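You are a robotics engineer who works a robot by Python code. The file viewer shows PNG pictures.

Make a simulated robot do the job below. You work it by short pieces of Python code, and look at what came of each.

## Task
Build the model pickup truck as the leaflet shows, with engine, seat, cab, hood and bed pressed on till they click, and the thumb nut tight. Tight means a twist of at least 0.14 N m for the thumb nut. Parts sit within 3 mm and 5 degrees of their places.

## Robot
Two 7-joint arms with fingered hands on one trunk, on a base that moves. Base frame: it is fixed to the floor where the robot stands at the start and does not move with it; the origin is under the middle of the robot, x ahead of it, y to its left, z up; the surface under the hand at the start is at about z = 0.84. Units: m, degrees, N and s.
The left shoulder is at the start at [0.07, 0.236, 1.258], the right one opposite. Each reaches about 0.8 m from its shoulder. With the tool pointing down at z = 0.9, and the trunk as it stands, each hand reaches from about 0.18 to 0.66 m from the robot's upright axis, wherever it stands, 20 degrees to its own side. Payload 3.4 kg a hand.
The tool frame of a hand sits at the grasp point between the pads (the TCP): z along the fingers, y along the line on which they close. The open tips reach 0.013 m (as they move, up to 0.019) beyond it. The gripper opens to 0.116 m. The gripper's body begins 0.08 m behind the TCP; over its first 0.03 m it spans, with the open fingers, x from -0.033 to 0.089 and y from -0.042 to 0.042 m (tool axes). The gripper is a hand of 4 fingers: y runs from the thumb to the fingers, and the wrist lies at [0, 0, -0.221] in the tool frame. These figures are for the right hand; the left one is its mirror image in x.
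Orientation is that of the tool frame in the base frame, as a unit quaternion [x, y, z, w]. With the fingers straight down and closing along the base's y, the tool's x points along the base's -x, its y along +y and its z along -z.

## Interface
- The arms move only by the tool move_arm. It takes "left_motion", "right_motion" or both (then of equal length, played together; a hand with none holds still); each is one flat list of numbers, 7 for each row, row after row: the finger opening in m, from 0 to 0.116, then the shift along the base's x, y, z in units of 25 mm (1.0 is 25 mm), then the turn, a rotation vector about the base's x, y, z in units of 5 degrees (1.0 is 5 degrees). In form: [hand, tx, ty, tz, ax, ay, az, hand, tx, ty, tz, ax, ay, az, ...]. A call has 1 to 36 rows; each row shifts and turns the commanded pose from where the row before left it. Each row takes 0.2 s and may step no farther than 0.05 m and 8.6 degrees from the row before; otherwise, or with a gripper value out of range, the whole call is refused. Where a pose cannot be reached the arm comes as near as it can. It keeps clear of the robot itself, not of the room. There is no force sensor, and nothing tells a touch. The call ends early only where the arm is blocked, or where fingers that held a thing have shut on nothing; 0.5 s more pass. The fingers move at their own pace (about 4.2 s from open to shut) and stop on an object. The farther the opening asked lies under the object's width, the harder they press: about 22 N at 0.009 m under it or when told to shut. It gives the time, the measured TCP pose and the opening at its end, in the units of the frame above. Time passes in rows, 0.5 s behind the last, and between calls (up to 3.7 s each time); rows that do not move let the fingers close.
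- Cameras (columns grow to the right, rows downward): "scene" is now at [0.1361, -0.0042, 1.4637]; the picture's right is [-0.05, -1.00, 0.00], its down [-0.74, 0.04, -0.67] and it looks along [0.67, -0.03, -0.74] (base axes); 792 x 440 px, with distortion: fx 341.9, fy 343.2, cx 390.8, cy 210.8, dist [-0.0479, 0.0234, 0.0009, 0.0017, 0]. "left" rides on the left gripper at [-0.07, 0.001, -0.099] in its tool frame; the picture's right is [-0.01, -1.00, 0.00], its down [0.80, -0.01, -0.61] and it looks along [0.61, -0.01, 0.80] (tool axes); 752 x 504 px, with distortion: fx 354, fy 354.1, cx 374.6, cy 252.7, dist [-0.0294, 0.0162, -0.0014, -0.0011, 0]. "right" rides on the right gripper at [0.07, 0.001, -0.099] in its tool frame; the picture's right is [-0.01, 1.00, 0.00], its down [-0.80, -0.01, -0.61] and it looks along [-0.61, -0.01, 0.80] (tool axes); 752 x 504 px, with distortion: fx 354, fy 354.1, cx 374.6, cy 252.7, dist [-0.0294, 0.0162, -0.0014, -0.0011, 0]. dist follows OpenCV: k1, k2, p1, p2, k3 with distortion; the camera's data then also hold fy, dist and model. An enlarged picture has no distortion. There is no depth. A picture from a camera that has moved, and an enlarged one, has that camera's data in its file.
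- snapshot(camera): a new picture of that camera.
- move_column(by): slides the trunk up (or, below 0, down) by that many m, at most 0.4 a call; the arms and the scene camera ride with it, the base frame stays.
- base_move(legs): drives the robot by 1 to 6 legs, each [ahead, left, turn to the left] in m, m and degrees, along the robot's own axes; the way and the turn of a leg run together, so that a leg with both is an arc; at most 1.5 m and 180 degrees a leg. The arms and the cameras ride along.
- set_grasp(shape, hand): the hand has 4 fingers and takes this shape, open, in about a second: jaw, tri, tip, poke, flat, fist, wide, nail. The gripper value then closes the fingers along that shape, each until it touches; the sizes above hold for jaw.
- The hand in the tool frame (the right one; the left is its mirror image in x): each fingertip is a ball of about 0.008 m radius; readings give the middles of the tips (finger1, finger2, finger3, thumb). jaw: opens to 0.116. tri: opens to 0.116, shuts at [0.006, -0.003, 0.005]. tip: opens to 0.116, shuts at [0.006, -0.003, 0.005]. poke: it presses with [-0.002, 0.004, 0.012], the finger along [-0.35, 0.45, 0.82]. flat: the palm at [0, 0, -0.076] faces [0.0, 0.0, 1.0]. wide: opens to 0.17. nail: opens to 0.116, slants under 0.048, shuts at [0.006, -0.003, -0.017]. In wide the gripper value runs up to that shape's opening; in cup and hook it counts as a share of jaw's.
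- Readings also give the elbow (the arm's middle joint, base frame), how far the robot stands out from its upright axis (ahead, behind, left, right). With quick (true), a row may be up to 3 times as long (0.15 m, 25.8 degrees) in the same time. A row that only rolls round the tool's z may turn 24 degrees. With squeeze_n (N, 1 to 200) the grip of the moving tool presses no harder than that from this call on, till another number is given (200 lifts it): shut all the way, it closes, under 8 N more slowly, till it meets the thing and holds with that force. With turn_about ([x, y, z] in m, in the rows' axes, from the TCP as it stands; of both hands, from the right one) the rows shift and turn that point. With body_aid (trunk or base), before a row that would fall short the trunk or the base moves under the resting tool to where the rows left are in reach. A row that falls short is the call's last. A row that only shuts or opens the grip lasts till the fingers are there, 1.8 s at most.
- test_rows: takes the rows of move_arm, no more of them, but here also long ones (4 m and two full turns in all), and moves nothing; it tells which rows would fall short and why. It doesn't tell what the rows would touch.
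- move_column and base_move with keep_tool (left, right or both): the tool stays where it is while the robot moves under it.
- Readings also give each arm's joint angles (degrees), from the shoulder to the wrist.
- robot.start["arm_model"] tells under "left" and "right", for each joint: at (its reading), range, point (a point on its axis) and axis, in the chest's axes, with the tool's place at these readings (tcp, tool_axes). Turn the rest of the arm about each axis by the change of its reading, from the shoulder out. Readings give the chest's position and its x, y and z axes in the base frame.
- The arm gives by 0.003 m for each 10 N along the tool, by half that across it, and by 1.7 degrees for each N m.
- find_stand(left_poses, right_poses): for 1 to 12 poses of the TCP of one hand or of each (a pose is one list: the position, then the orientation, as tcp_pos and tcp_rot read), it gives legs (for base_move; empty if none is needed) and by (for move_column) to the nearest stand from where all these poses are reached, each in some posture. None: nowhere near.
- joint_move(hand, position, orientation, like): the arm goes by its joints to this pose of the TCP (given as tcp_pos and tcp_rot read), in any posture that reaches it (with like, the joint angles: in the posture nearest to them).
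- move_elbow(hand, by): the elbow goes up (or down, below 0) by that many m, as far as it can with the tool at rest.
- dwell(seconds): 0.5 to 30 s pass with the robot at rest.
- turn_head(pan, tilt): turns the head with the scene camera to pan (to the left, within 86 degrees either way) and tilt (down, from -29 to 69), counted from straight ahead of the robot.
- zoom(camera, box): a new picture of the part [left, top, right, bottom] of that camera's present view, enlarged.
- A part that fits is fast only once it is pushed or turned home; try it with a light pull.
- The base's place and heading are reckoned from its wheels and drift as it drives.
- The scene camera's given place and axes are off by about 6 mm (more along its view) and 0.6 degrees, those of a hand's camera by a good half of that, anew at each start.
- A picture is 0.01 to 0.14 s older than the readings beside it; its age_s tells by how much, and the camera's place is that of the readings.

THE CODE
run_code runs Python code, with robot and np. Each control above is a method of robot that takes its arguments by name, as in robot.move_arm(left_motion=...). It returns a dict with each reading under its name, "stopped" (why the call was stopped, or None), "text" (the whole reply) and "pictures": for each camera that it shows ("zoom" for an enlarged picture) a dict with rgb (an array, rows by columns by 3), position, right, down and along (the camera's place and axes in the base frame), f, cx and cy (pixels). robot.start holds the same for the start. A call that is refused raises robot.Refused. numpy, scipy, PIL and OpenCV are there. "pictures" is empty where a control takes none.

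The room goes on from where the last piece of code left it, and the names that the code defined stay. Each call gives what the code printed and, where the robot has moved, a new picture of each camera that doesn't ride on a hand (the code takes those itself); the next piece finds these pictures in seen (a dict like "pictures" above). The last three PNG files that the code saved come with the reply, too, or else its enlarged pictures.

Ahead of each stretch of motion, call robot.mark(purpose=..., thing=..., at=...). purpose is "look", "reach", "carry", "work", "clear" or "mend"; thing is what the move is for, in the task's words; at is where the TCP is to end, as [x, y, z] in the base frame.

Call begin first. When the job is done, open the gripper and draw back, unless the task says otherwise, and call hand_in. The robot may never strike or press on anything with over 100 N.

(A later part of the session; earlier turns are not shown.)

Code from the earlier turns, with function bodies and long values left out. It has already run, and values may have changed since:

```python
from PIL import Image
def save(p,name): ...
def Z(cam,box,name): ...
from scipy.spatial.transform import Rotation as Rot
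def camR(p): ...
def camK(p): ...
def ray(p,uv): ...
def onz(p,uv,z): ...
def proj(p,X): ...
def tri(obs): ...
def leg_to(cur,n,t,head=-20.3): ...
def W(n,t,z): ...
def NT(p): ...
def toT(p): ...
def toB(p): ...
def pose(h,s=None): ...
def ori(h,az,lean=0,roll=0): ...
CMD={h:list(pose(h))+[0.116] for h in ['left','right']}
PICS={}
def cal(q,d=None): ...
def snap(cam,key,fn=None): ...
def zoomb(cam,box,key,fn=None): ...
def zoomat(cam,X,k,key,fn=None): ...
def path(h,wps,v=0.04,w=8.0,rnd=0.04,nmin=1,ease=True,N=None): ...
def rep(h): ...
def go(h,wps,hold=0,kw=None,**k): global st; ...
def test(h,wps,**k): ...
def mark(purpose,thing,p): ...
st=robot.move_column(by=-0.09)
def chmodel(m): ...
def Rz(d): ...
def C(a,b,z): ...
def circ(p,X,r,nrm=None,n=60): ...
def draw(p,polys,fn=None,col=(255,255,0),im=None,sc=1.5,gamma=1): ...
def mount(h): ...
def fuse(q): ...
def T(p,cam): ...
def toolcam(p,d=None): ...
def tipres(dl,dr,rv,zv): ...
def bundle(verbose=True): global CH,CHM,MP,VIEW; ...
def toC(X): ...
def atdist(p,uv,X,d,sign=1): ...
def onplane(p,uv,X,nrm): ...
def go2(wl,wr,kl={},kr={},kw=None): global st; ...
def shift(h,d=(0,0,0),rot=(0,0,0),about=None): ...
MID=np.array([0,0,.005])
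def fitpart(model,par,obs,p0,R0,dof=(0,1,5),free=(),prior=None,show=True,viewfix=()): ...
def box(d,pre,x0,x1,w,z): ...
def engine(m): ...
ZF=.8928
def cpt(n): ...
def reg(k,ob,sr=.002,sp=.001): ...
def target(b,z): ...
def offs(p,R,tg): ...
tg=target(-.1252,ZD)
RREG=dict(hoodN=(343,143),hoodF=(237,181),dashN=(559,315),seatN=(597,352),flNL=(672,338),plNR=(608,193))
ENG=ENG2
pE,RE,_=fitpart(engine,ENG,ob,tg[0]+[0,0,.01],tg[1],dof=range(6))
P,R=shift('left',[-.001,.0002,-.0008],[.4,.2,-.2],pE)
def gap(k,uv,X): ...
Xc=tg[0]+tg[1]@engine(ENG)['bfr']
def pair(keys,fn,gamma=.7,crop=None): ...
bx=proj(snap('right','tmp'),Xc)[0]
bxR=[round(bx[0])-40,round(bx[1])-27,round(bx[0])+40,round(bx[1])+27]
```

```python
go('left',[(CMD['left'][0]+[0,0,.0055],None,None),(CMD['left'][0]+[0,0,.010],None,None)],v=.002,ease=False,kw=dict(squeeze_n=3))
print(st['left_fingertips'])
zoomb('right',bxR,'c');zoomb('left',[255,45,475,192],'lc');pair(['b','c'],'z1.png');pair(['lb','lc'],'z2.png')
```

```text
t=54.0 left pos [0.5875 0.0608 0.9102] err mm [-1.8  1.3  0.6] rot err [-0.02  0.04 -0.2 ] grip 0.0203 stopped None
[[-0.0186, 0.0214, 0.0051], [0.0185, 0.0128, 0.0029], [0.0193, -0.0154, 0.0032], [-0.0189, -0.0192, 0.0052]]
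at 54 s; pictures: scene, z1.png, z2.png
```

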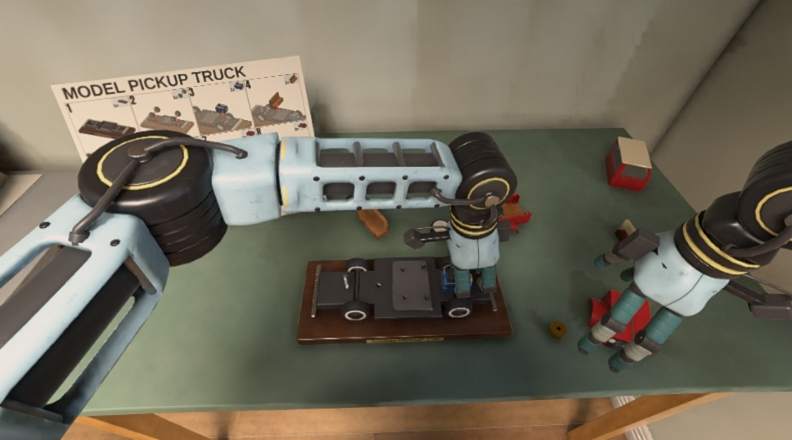

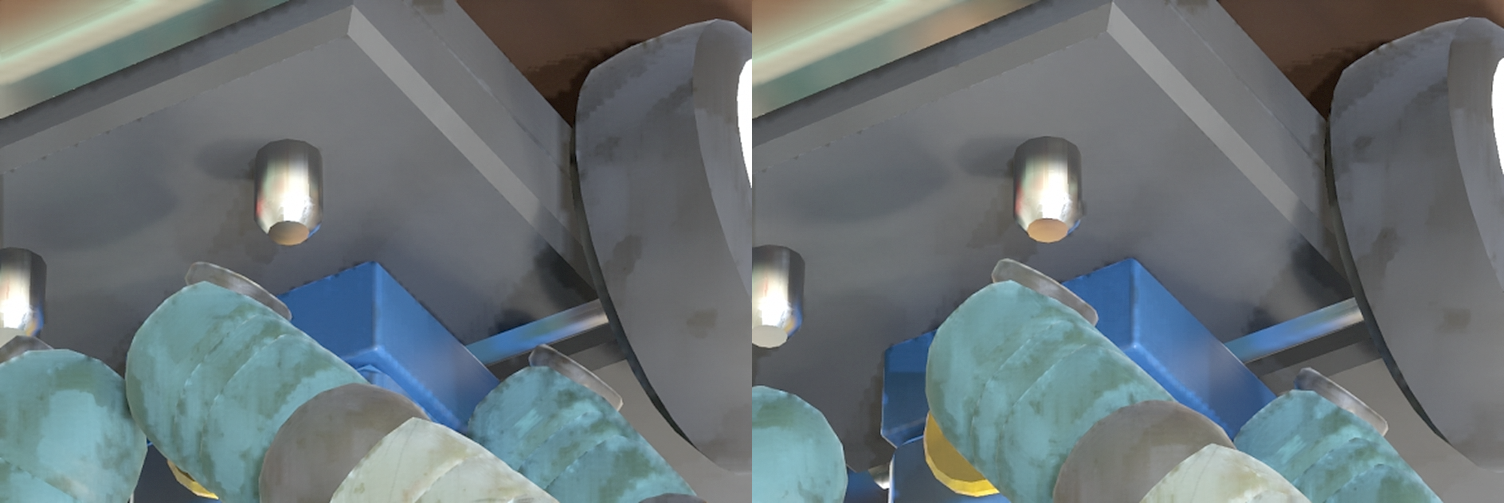

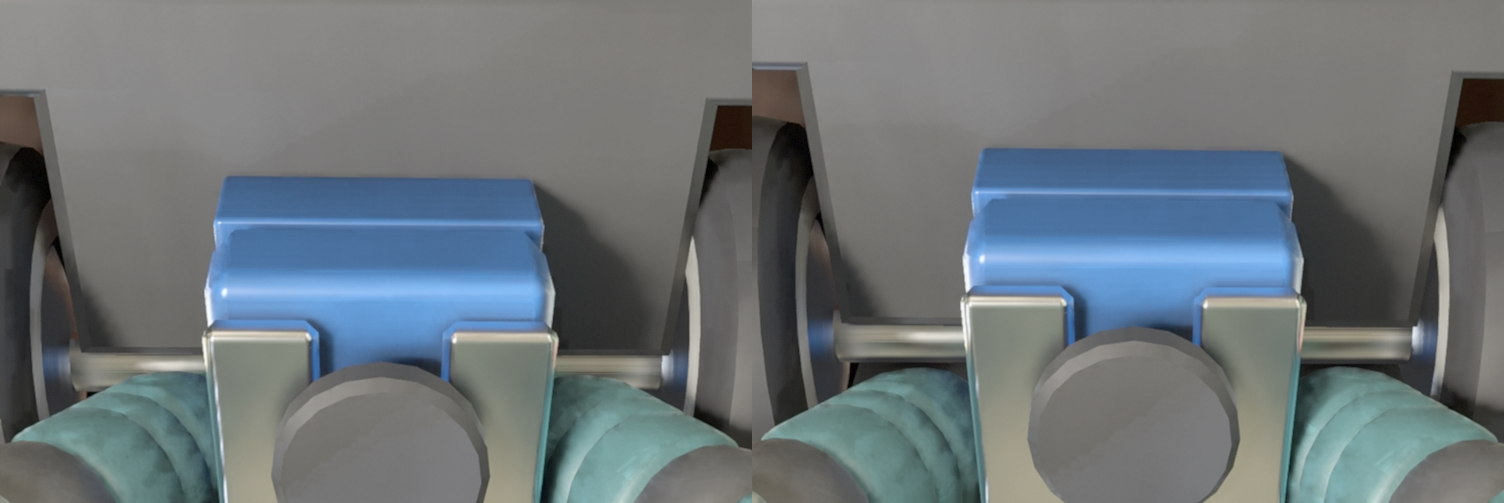

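```python
go('left',[(CMD['left'][0]+[0,0,.004],None,None)],v=.002,ease=False)
print(st['left_fingertips'])
zoomb('right',bxR,'d');zoomb('left',[255,45,475,192],'ld');pair(['c','d'],'z1.png');pair(['lc','ld'],'z2.png')
```

```text
t=54.9 left pos [0.5889 0.0601 0.9144] err mm [-0.4  0.7  0.8] rot err [-0.02  0.04 -0.2 ] grip 0.0202 stopped None
[[-0.0186, 0.0214, 0.0051], [0.0185, 0.0128, 0.0029], [0.0193, -0.0154, 0.0032], [-0.0189, -0.0192, 0.0052]]
at 55 s; pictures: scene, z1.png, z2.png
```

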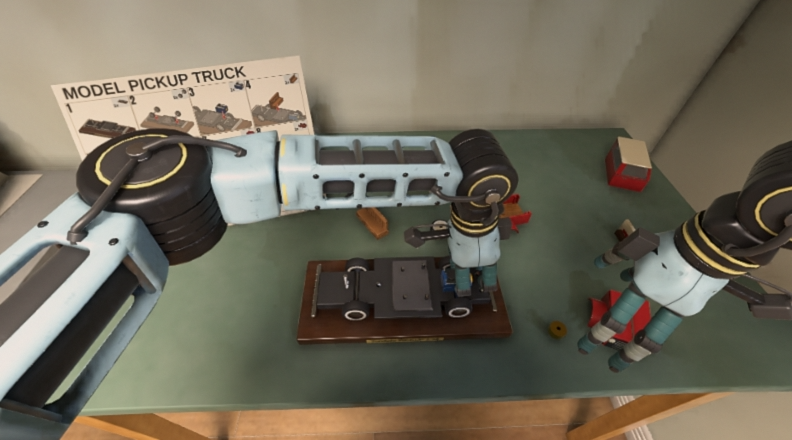

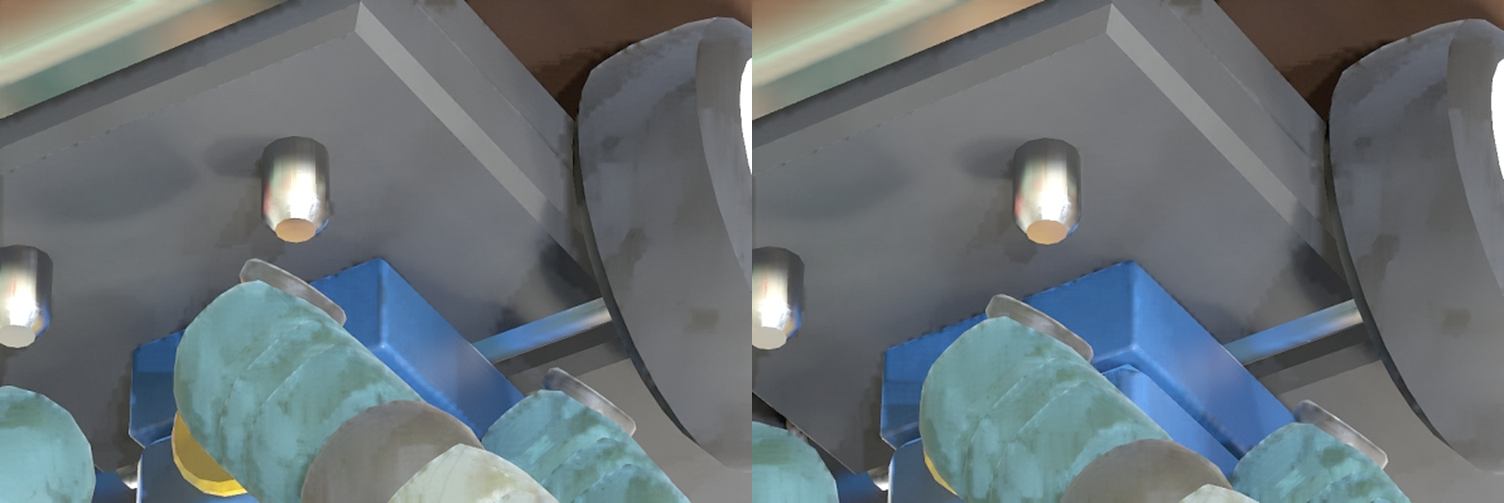

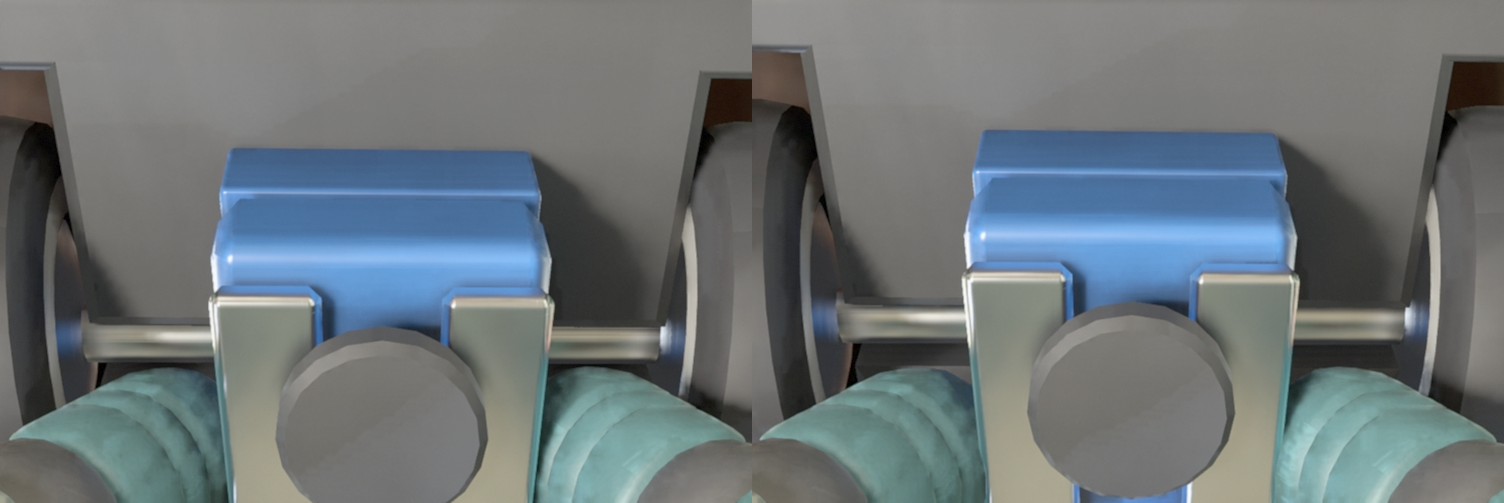

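```python
print(st['left_joint angles'])
pw=np.array([0.53,0.36,0.985])
mark('clear','engine',pw)
go('left',[(None,None,0.036)],kw=dict(squeeze_n=200))
go('left',[(CMD['left'][0]+[0,0,.07],None,0.045),(pw,ori('left',112,10),0.10)],v=.04,rnd=.035)
zoomb('scene',[335,185,467,258],'S17','z1.png');snap('left','L17','z2.png');zoomat('right',C(0,-.125,.9),3.5,'R17');zoomat('right',[.745,.2,.86],5,'R17s','z3.png');zoomat('scene',C(0,-.125,.9),5,'S17c')
```

```text
[91.1, -4.8, -97.5, 78.2, -88.0, 75.2, 82.9]
t=56.1 left pos [0.5887 0.0608 0.9154] err mm [-0.6  1.4  1.8] rot err [ 0.04  0.14 -0.14] grip 0.0354 stopped None
t=59.3 left pos [0.5298 0.3607 0.988 ] err mm [-0.2  0.7  3. ] rot err [ 0.04  0.18 -0.01] grip 0.0987 stopped None
at 59 s; pictures: scene, z1.png, z2.png, z3.png
```

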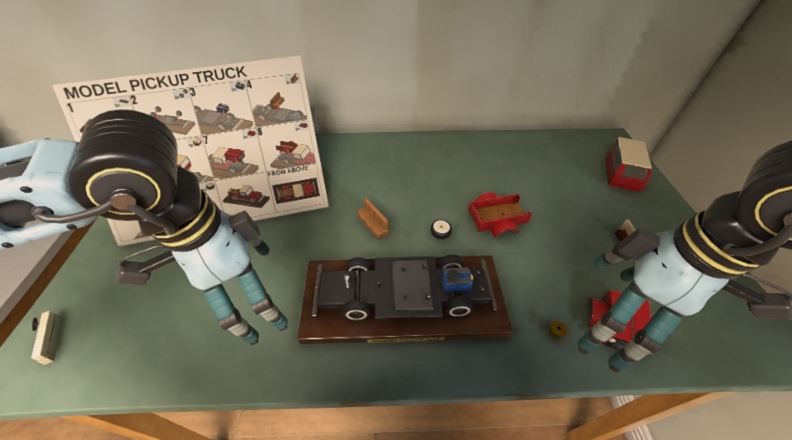

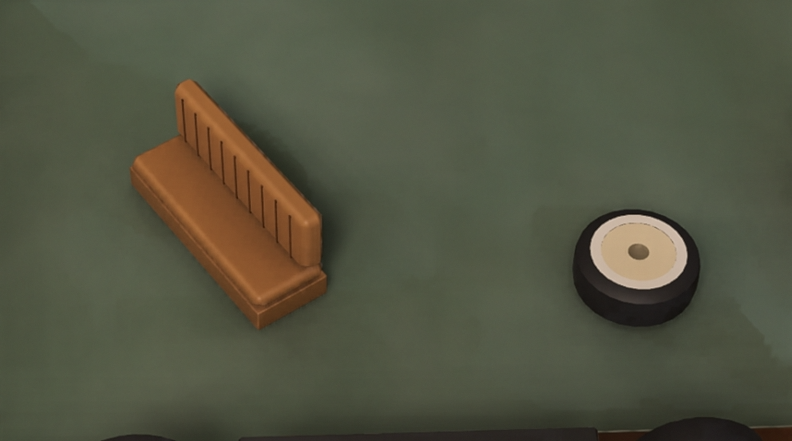

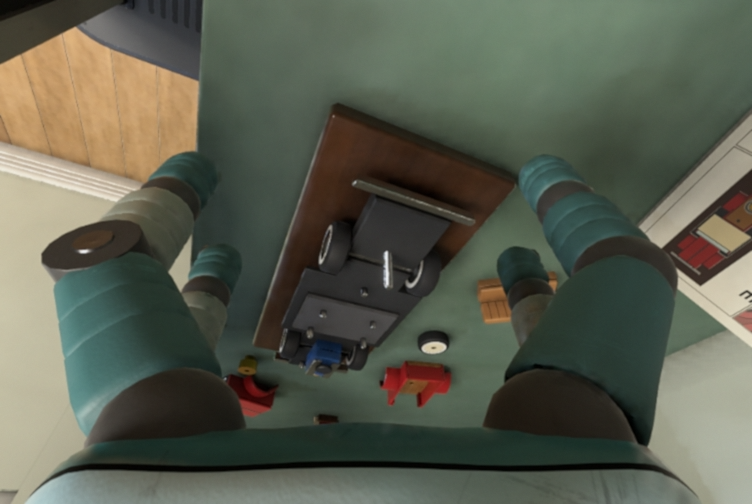

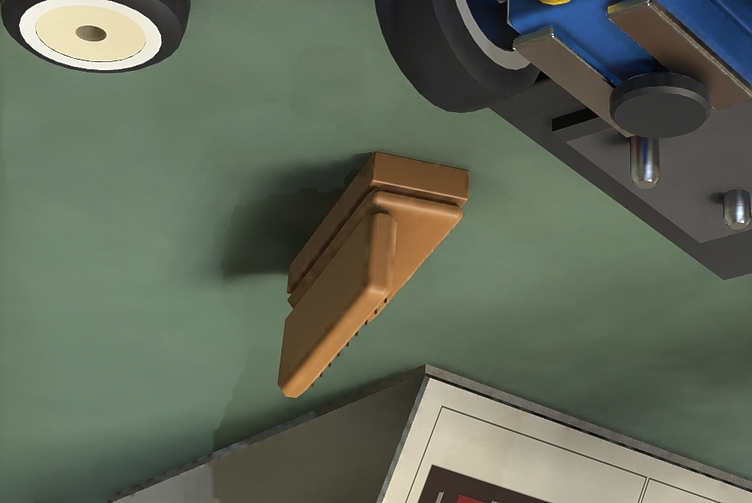

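```python
def seat(m):
    d={};box(d,'b',-m['L'],m['L'],m['W'],0);box(d,'t',-m['L'],m['L'],m['W'],m['h']);return d
SEAT=dict(L=.014,W=.04,h=.009)
obS={'S17':dict(bfl=(259,329),brl=(326,290),bfr=(132,187),tfl=(258,313),trl=(326,275)),'R17s':dict(brl=(375,152),bfl=(468,170),trl=(372,181),tfl=(467,199),trr=(287,291))}
cS,RS,SEAT=fitpart(seat,SEAT,obS,np.array([.745,.2,.8405]),Rz(120),free=SEAT.keys(),viewfix=('R17s',))
def boxl(p,R,x0,x1,w,z0,z1):
    c=lambda z:[[x0,-w,z],[x1,-w,z],[x1,w,z],[x0,w,z],[x0,-w,z]]
    return [np.array(L)@R.T+p for L in [c(z0),c(z1)]+[[a,b] for a,b in zip(c(z0),c(z1))]]
def seatl(p,R): return boxl(p,R,-.014,.014,.04,0,.016)+boxl(p,R,-.014,-.006,.04,.016,.042)
a=draw(PICS['S17'],seatl(cS,RS),sc=1);b=draw(PICS['R17s'],seatl(cS,RS),sc=1);Image.fromarray(np.hstack([a,b[:441]])).save('z1.png')
reg('R17',RREG);draw(PICS['R17'],boxl(*tg,-.022,.022,.0138,0,0)+[[tg[0]+tg[1]@v] for v in engine(ENG).values()],'z2.png')
yS=Rot.from_matrix(RS).as_euler('ZYX',degrees=True)[0]
Rg=ori('right',yS+90,0);pg=cS+RS@[-.010,0,.027]-Rg@MID
tgS=target(-.041,ZF);Rp=ori('right',CH[2],0);pp=tgS[0]+tgS[1]@[-.010,0,.027]-Rp@MID
test('right',[(pg+[0,0,.05],Rg,.03),(pg,None,None),(pg+[0,0,.1],None,None),(pp+[0,0,.05],Rp,None),(pp,None,None)],v=.1,w=8.5)
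```

```text
pos [0.758  0.2165 0.8405] ypr [123.65   0.     0.  ] {'L': 13.8, 'W': 39.2, 'h': 8.6} sd [0.3 0.2 5.1 0.1 0.3 0.3 0.6 0.7 0.4]
   S17 rms 0.78 max bfr 1.9
   R17s rms 0.79 max trr 2.1
R17 reg [-0.9  1.3  1.   0.  -0.3 -0.4] rms 1.37 plNR 2.6
Traceback (most recent call last):
  File "code46", line 16, in <module>
    test('right',[(pg+[0,0,.05],Rg,.03),(pg,None,None),(pg+[0,0,.1],None,None),(pp+[0,0,.05],Rp,None),(pp,None,None)],v=.1,w=8.5)
    ~~~~^^^^^^^^^^^^^^^^^^^^^^^^^^^^^^^^^^^^^^^^^^^^^^^^^^^^^^^^^^^^^^^^^^^^^^^^^^^^^^^^^^^^^^^^^^^^^^^^^^^^^^^^^^^^^^^^^^^^^^^^^
  File "code12", line 86, in test
    r=robot.test_rows(**{h+'_motion':[float(x) for x in rows.ravel()]});print(len(rows),r['text'])
Refused: motion must be a list of 7 to 252 entries
at 59 s; pictures: z1.png, z2.png
```

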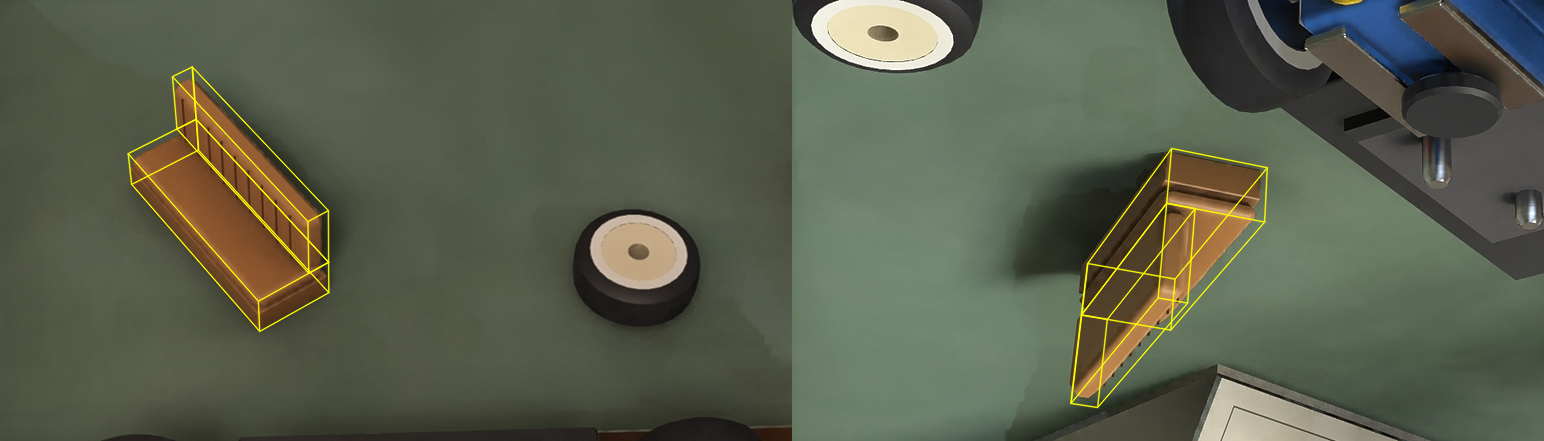

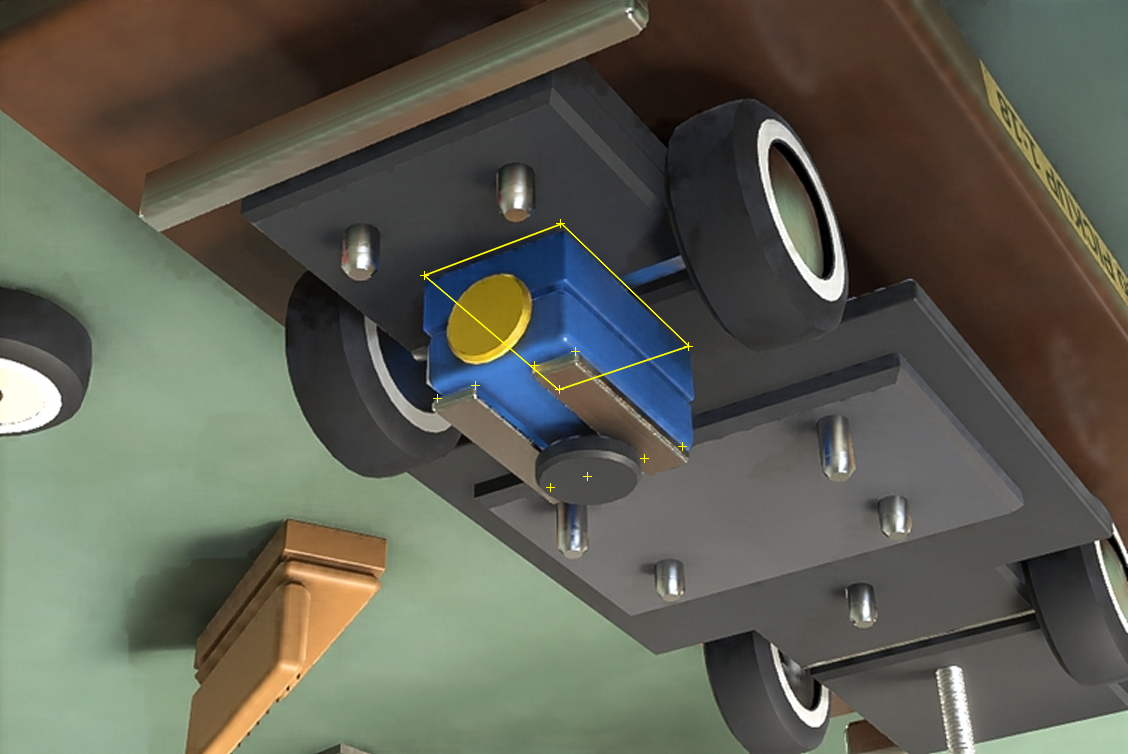

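```python
def test(h,wps):
    P,R,g=CMD[h];rows=[]
    for p,r,gg in wps:
        p=P if p is None else np.array(p);r=R if r is None else r;g=g if gg is None else gg
        rows+= [g,*(toB(p-P)/.025),*(toB(Rot.from_matrix(r@R.T).as_rotvec(degrees=True))/5)];P,R=p,r
    print(robot.test_rows(**{h+'_motion':[float(x) for x in rows]})['text'])
test('right',[(pg+[0,0,.05],Rg,.03),(pg,None,None),(pg+[0,0,.1],None,None),(pp+[0,0,.05],Rp,None),(pp,None,None)])
print(st['right_joint angles'],st['chest position'])
```

```text
every row is in reach
right fingertips at the last pose, as now bent (base frame): [[0.605, -0.11, 0.92], [0.57, -0.097, 0.92], [0.616, 0.027, 0.92], [0.651, 0.013, 0.92]]
[30.2, 110.6, -26.9, 142.9, -72.5, 69.2, 72.9] [0.2332, 0.126, 1.1706]
at 59 s; pictures: scene
```

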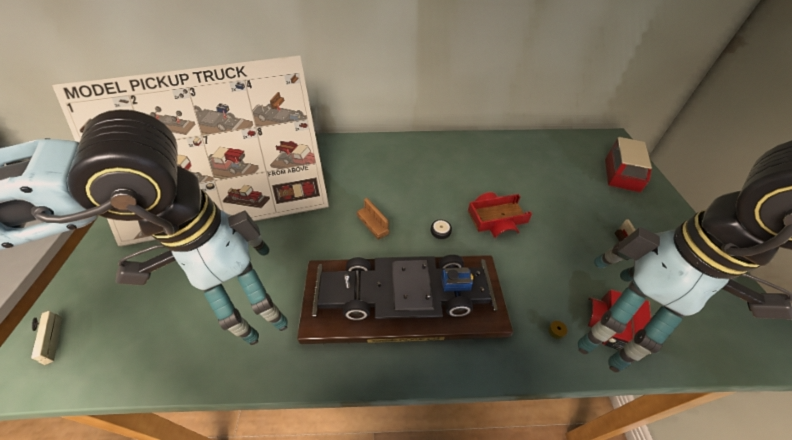

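```python
mark('reach','seat',pg)
go('right',[(pg+[-.01,-.01,.095],Rg,.04),(pg+[0,0,.035],None,.028)],v=.035,rnd=.04)
print(st['right_joint angles'],st['chest position'])
snap('right','R18','z1.png');zoomat('right',cS+[0,0,.015],2.2,'R18z','z2.png');zoomb('scene',[335,165,467,238],'S18','z3.png')
```

```text
t=63.1 right pos [0.7636 0.2071 0.9094] err mm [-0.  -1.1  1.9] rot err [ 0.15 -0.05  0.2 ] grip 0.0265 stopped None
[81.6, -8.2, -76.4, 32.5, -107.0, 90.5, 96.2] [0.235, 0.1272, 1.1686]
at 63 s; pictures: scene, z1.png, z2.png, z3.png
```

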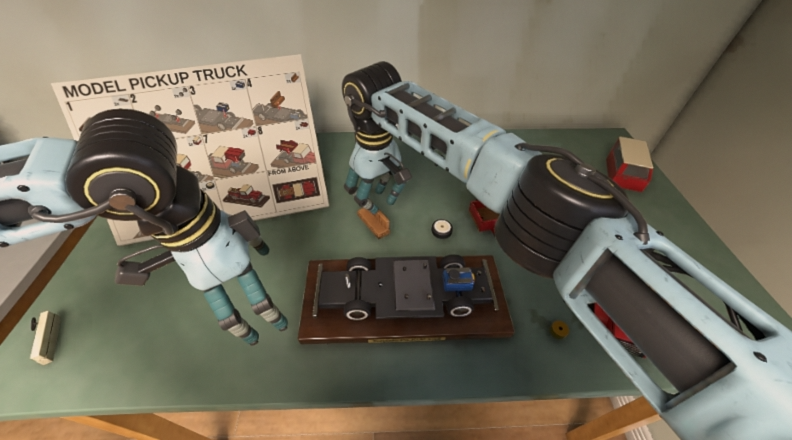

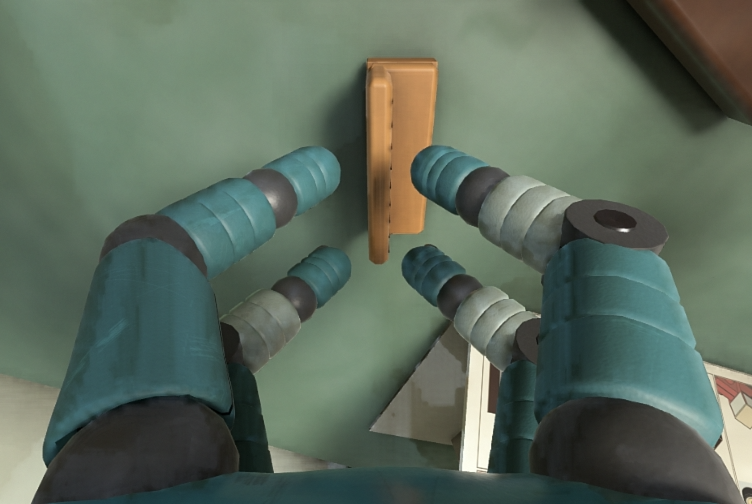

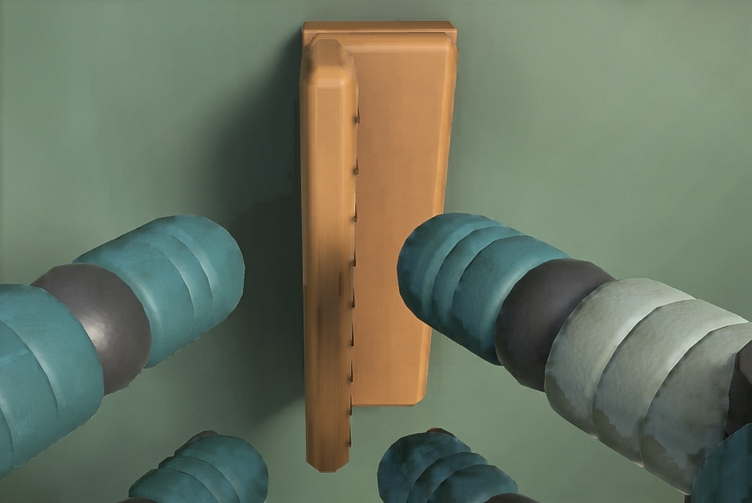

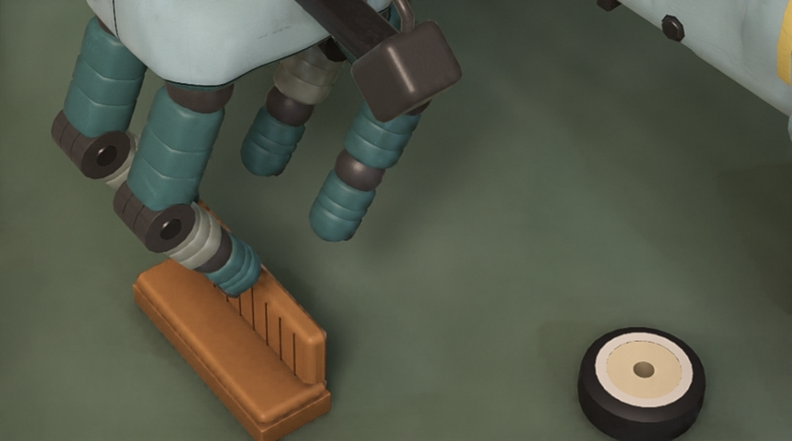

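```python
def seat(m):
    d={};box(d,'b',-m['L'],m['L'],m['W'],0);box(d,'t',-m['L'],m['L'],m['W'],m['h'])
    d['kl']=np.array([m['kx'],m['kw'],m['kz']]);d['kr']=np.array([m['kx'],-m['kw'],m['kz']]);return d
SEAT.update(kx=-.01,kw=.035,kz=.0415)
obS['R18z']=dict(brl=(304,21),bfl=(452,21),trl=(304,30),tfl=(457,29),kl=(330,88),kr=(328,471))
cS,RS,SEAT=fitpart(seat,SEAT,obS,cS,RS,free=SEAT.keys(),viewfix=('R17s','S17'))
p=PICS['R18'];mid=p['tp']+p['tR']@MID;print(RS.T@(mid-cS))
yS=Rot.from_matrix(RS).as_euler('ZYX',degrees=True)[0];r=Rot.from_matrix(ori('right',yS+90,0)@p['tR'].T).as_rotvec(degrees=True);print(r)
pg,Rg=shift('right',cS+RS@[SEAT['kx'],0,.0262]-mid,r)
go('right',[(pg,Rg,.02)],v=.014)
go('right',[(None,None,0.0)],hold=2)
print(st['right_fingertips'])
snap('right','R19','z1.png');zoomb('scene',[335,175,467,248],'S19','z3.png')
```

```text
pos [0.7577 0.2161 0.8405] ypr [123.44   0.     0.  ] {'L': 13.8, 'W': 39.2, 'h': 8.6, 'kx': -9.5, 'kw': 36.7, 'kz': 40.7} sd [0.3 0.2 2.9 0.1 0.3 0.3 0.2 0.2 0.7 0.5 0.6 0.4 0.5 0.2 0.6]
   S17 rms 0.96 max bfr 2.0
   R17s rms 0.56 max trr 1.3
   R18z rms 0.43 max bfl 0.9
[-0.0103 -0.0001  0.0633]
[-0.1192  0.0155 -0.3881]
t=64.8 right pos [0.7625 0.2101 0.8709] err mm [-0.6  1.4  0.5] rot err [ 0.27 -0.07  0.01] grip 0.02 stopped None
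t=66.5 right pos [0.7626 0.2101 0.8709] err mm [-0.5  1.4  0.5] rot err [ 0.27 -0.07  0.01] grip 0.006 stopped None
[[0.0189, 0.01, 0.0041], [-0.0188, 0.0086, 0.0041], [-0.0186, -0.0106, 0.0039], [0.0192, -0.0079, 0.0027]]
at 66 s; pictures: scene, z1.png, z3.png
```

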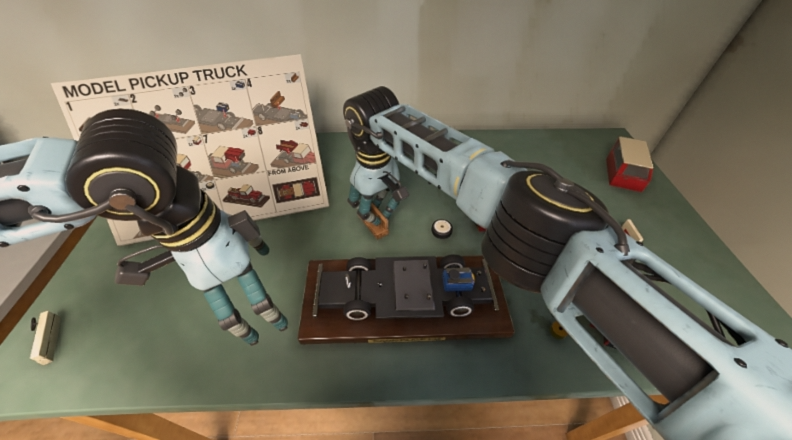

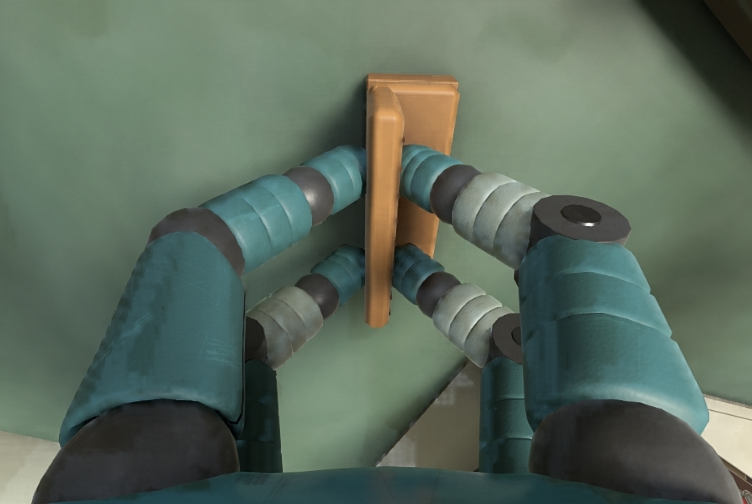

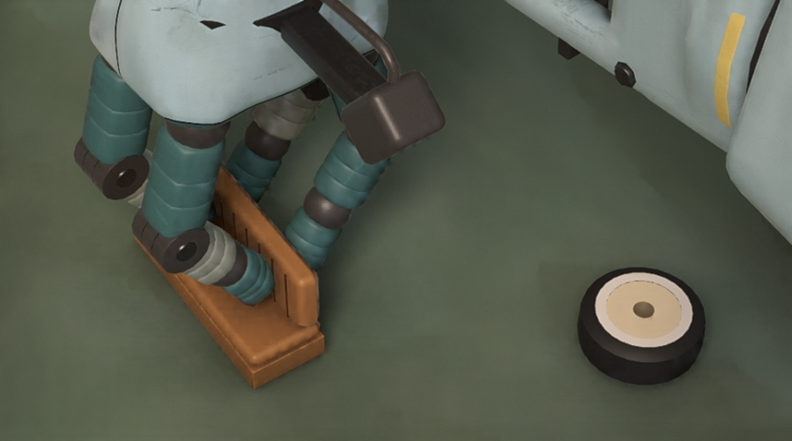

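```python
pp=tgS[0]+tgS[1]@[-.0105,0,.026]-Rp@MID
mark('carry','seat',pp)
go('right',[(pg+[-.012,-.006,.098],ori('right',yS+90+25,0),None),(pp+[0,0,.048],Rp,None),(pp+[0,0,.012],None,None)],v=.03,rnd=.025)
zoomb('right',[215,20,575,261],'R20','z1.png');zoomat('scene',C(0,-.05,.9),5,'S20','z2.png');zoomat('left',C(0,-.03,.905),4,'L20','z3.png')
```

```text
t=72.0 right pos [0.5875 0.1736 0.9367] err mm [-0.6 -0.6  0.9] rot err [-0.17  0.32 -0.33] grip 0.0055 stopped None
at 72 s; pictures: scene, z1.png, z2.png, z3.png
```

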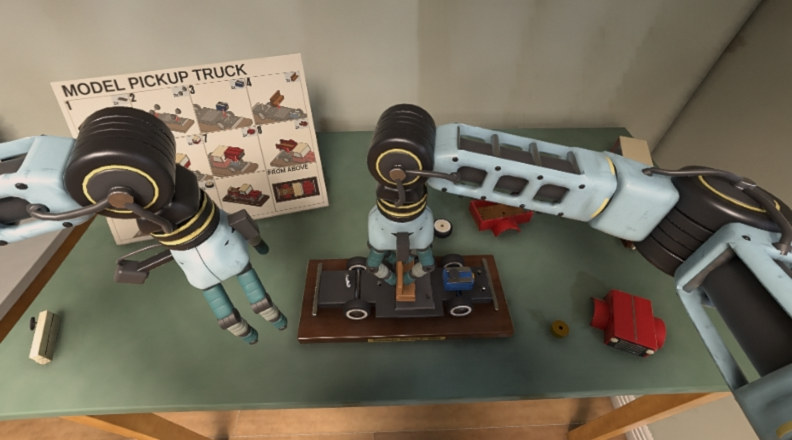

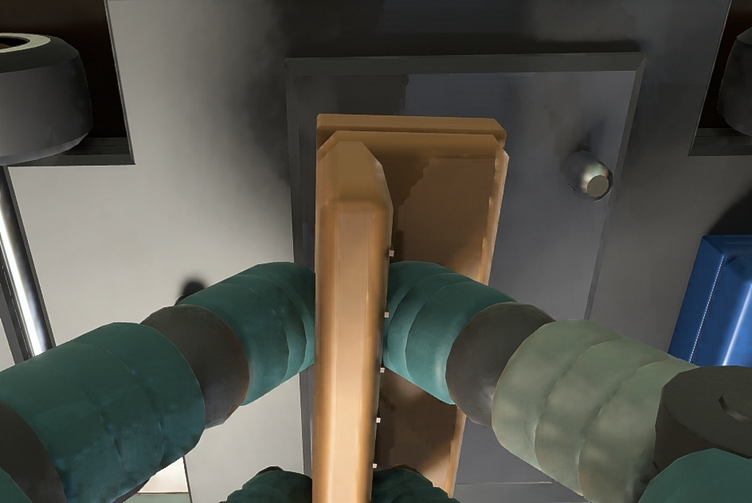

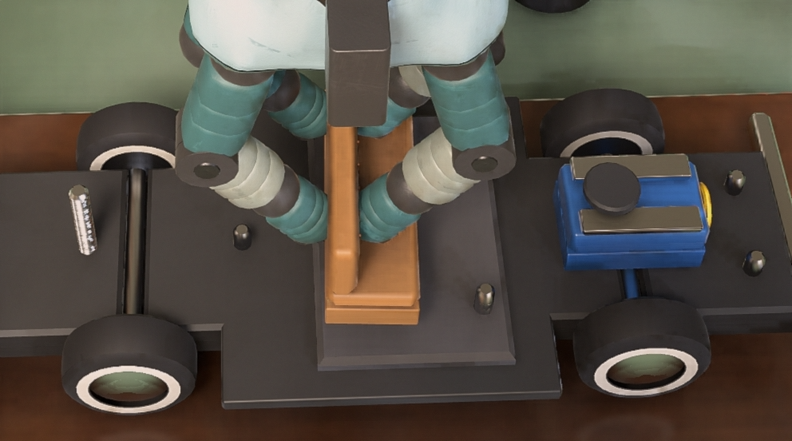

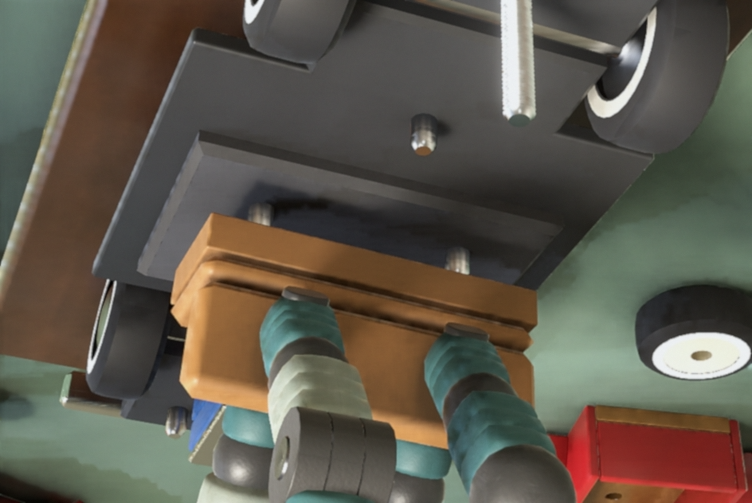

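```python
reg('R20',dict(dashF=(599,186),flFL=(297,76),flFR=(636,71),icFL=(134,164),icFR=(689,155)))
reg('S20',dict(screw=(78,191),bed=(241,230),dashN=(486,289),hoodF=(738,175),hoodN=(757,255),flNL=(325,357),flNR=(506,352),plNL=(223,401),plNR=(561,391)))
reg('L20',dict(screw=(520,120),bed=(424,151),flNL=(204,154),flFL=(556,238),plNL=(196,41),plNR=(92,272),plFL=(654,157)))
ob={'R20':dict(brl=(319,114),bfl=(495,119),trl=(317,126),tfl=(506,131),kl=(356,209)),
'S20':dict(brr=(326,322),bfr=(418,323),trr=(326,308),tfr=(419,309)),
'L20':dict(brr=(211,212),brl=(537,291),trr=(210,247),trl=(538,322),bfr=(174,272),tfr=(171,303))}
pS,RS,_=fitpart(seat,SEAT,ob,tgS[0]+[0,0,.01],tgS[1],dof=range(6));d,r=offs(pS,RS,tgS)
```

```text
R20 reg [ 0.3  0.7 -1.2  0.2 -0.7 -0.3] rms 0.68 flFR 1.6
S20 reg [ 0.1 -0.1  0.2 -0.1 -0.1 -0.3] rms 0.71 flNR 2.0
L20 reg [ 0.4 -0.6 -2.4 -0.1 -0.8  0.2] rms 1.31 flFL 2.7
pos [0.5882 0.1638 0.9059] ypr [-92.35   0.51  -0.7 ] {} sd [0.1 0.1 0.2 4.  3.8 2.4]
   R20 rms 1.35 max trl 2.5
   S20 rms 1.2 max tfr 1.8
   L20 rms 3.53 max bfr 7.1
to go mm [ -0.14  -0.06 -13.11] deg [-0.52 -0.69  2.24]
at 72 s; pictures: none, as the robot has not moved
```

```python
P,R=shift('right',d+[0,0,.008],r*[.7,.7,1],pS)
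go('right',[(P,R,None)],v=.003,ease=False)
zoomb('right',[215,20,575,261],'R21','z1.png');zoomat('scene',C(0,-.05,.9),5,'S21','z2.png');zoomat('left',C(0,-.03,.905),4,'L21','z3.png')
```

```text
t=72.8 right pos [0.586  0.1738 0.931 ] err mm [-1.2 -0.5  0.4] rot err [ 0.11 -0.03 -0.02] grip 0.0056 stopped None
at 73 s; pictures: scene, z1.png, z2.png, z3.png
```

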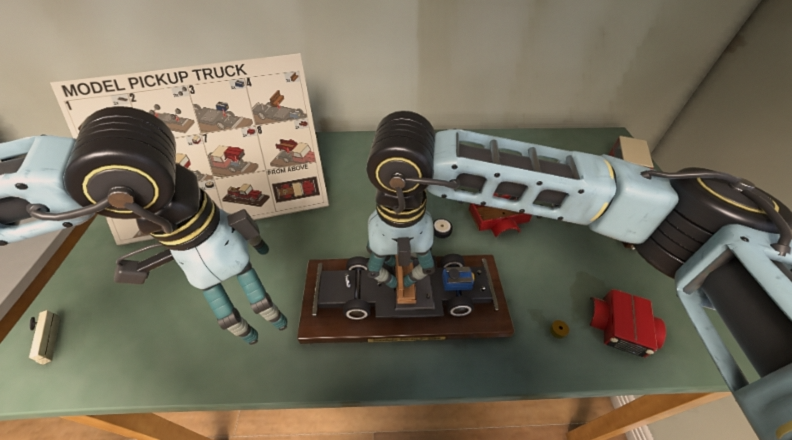

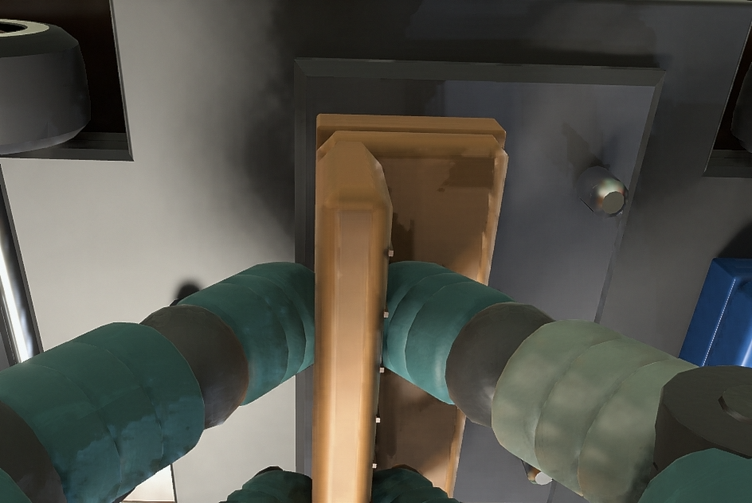

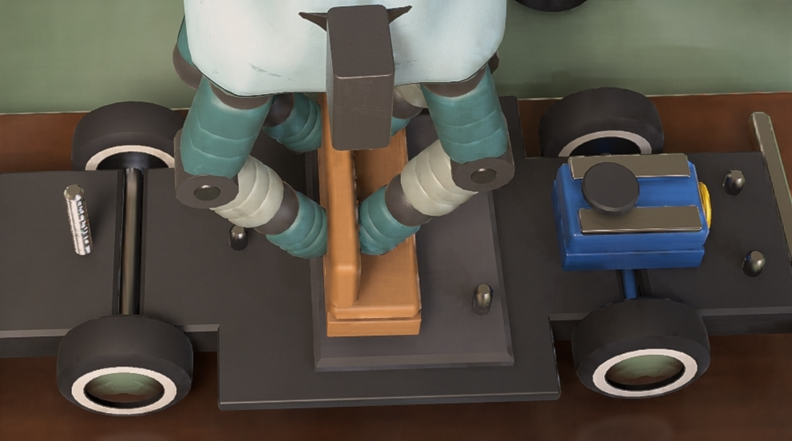

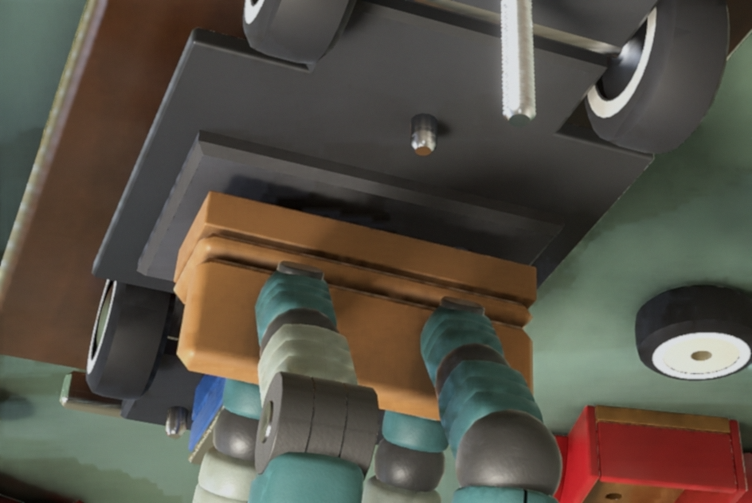

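```python
reg('R21',dict(dashF=(613,201),flFL=(306,76),flFR=(657,87),icFL=(133,160),icFR=(703,176),dashN=(543,479)))
reg('S21',dict(screw=(73,191),bed=(238,230),dashN=(484,290),hoodF=(736,175),hoodN=(756,255),flNL=(321,358),flNR=(504,353),plNL=(220,403),plNR=(559,392)))
LREG=dict(screw=(520,120),bed=(424,151),flNL=(204,154),flFL=(556,238),plNL=(196,41),plNR=(92,272),plFL=(654,157));reg('L21',LREG)
ob={'R21':dict(brl=(319,114),bfl=(495,119),trl=(317,126),tfl=(506,131),kl=(356,209)),
'S21':dict(brr=(327,335),bfr=(419,334),trr=(327,321),tfr=(420,320)),
'L21':dict(brr=(209,191),brl=(537,267),trr=(208,223),trl=(536,299),bfr=(178,252),tfr=(174,279))}
pS,RS,_=fitpart(seat,SEAT,ob,tgS[0]+[0,0,.01],tgS[1],dof=range(6));d,r=offs(pS,RS,tgS)
if np.abs(d[:2]).max()<.0015 and np.abs(r).max()<1.2:
    P,R=shift('right',[d[0]*.8,d[1]*.8,-.001],r*.5,pS)
    go('right',[(P,R,None),(P+[0,0,d[2]+.002],None,None)],v=.002,rnd=.001,ease=False)
    zoomb('right',[215,20,575,261],'R22','z1.png');zoomat('scene',C(0,-.05,.9),5,'S22','z2.png');zoomat('left',C(0,-.03,.905),4,'L22','z3.png')
```

```text
R21 reg [ 0.1  0.4 -1.4  0.7 -0.6  0.1] rms 1.37 flFR 3.1
S21 reg [ 0.2  0.4  0.5 -0.1 -0.3 -0.8] rms 0.75 flNR 1.8
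L21 reg [ 0.4 -0.6 -2.4 -0.2 -0.7  0.2] rms 1.31 flFL 2.8
pos [0.5879 0.1639 0.9002] ypr [-90.15   0.47   0.17] {} sd [0.1 0.1 0.2 4.1 4.1 2.5]
   R21 rms 1.36 max kl 2.6
   S21 rms 1.39 max bfr 2.6
   L21 rms 3.6 max bfr 6.4
to go mm [ 0.11 -0.2  -7.37] deg [-0.47  0.18  0.05]
t=74.0 right pos [0.5871 0.1739 0.9246] err mm [-0.2 -0.4  0.4] rot err [-0.26 -0.   -0.16] grip 0.0056 stopped None
at 74 s; pictures: scene, z1.png, z2.png, z3.png
```

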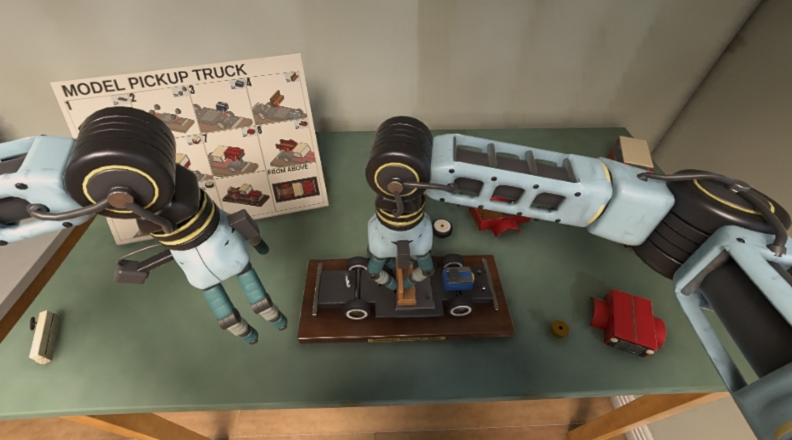

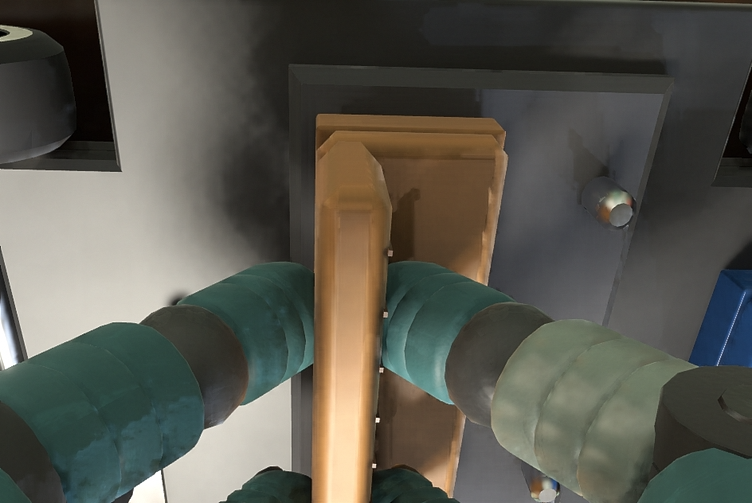

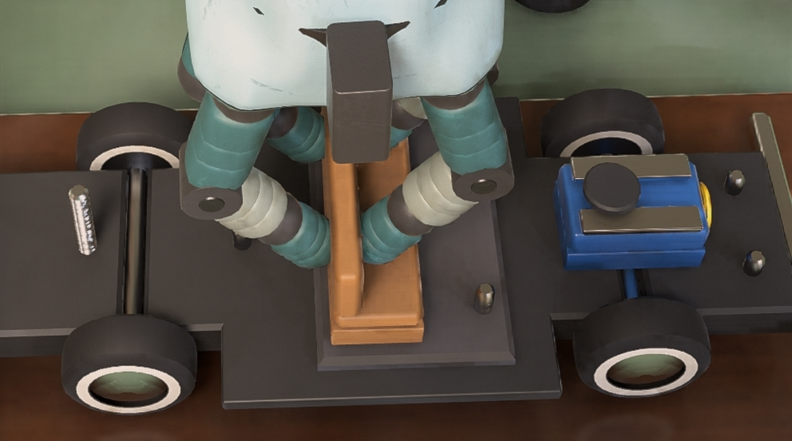

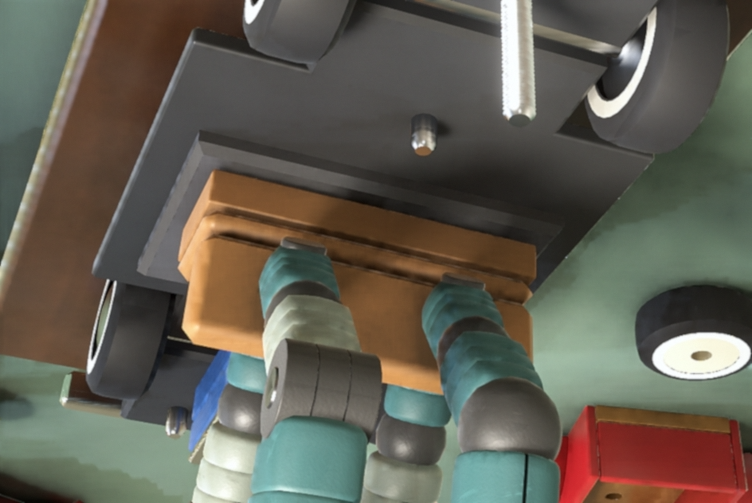

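```python
def boxat(cam,X,w):
    u=proj(snap(cam,'tmp'),X)[0];a=440/792 if cam=='scene' else 504/752
    return [round(u[0]-w/2),round(u[1]-w*a/2),round(u[0]+w/2),round(u[1]+w*a/2)]
bxL=boxat('left',C(-.005,-.028,.897),110)
zoomb('left',bxL,'a')
mark('work','seat',CMD['right'][0]+[0,0,-.002])
go('right',[(CMD['right'][0]+[0,0,-.009],None,None)],v=.002,ease=False)
zoomb('left',bxL,'b');pair(['a','b'],'z1.png');zoomb('right',[215,20,575,261],'R23');pair(['R22','R23'],'z2.png')
```

```text
t=75.1 right pos [0.587  0.1727 0.9235] err mm [-0.4 -1.6  8.3] rot err [-0.02 -0.07 -0.05] grip 0.0056 stopped None
at 75 s; pictures: scene, z1.png, z2.png
```

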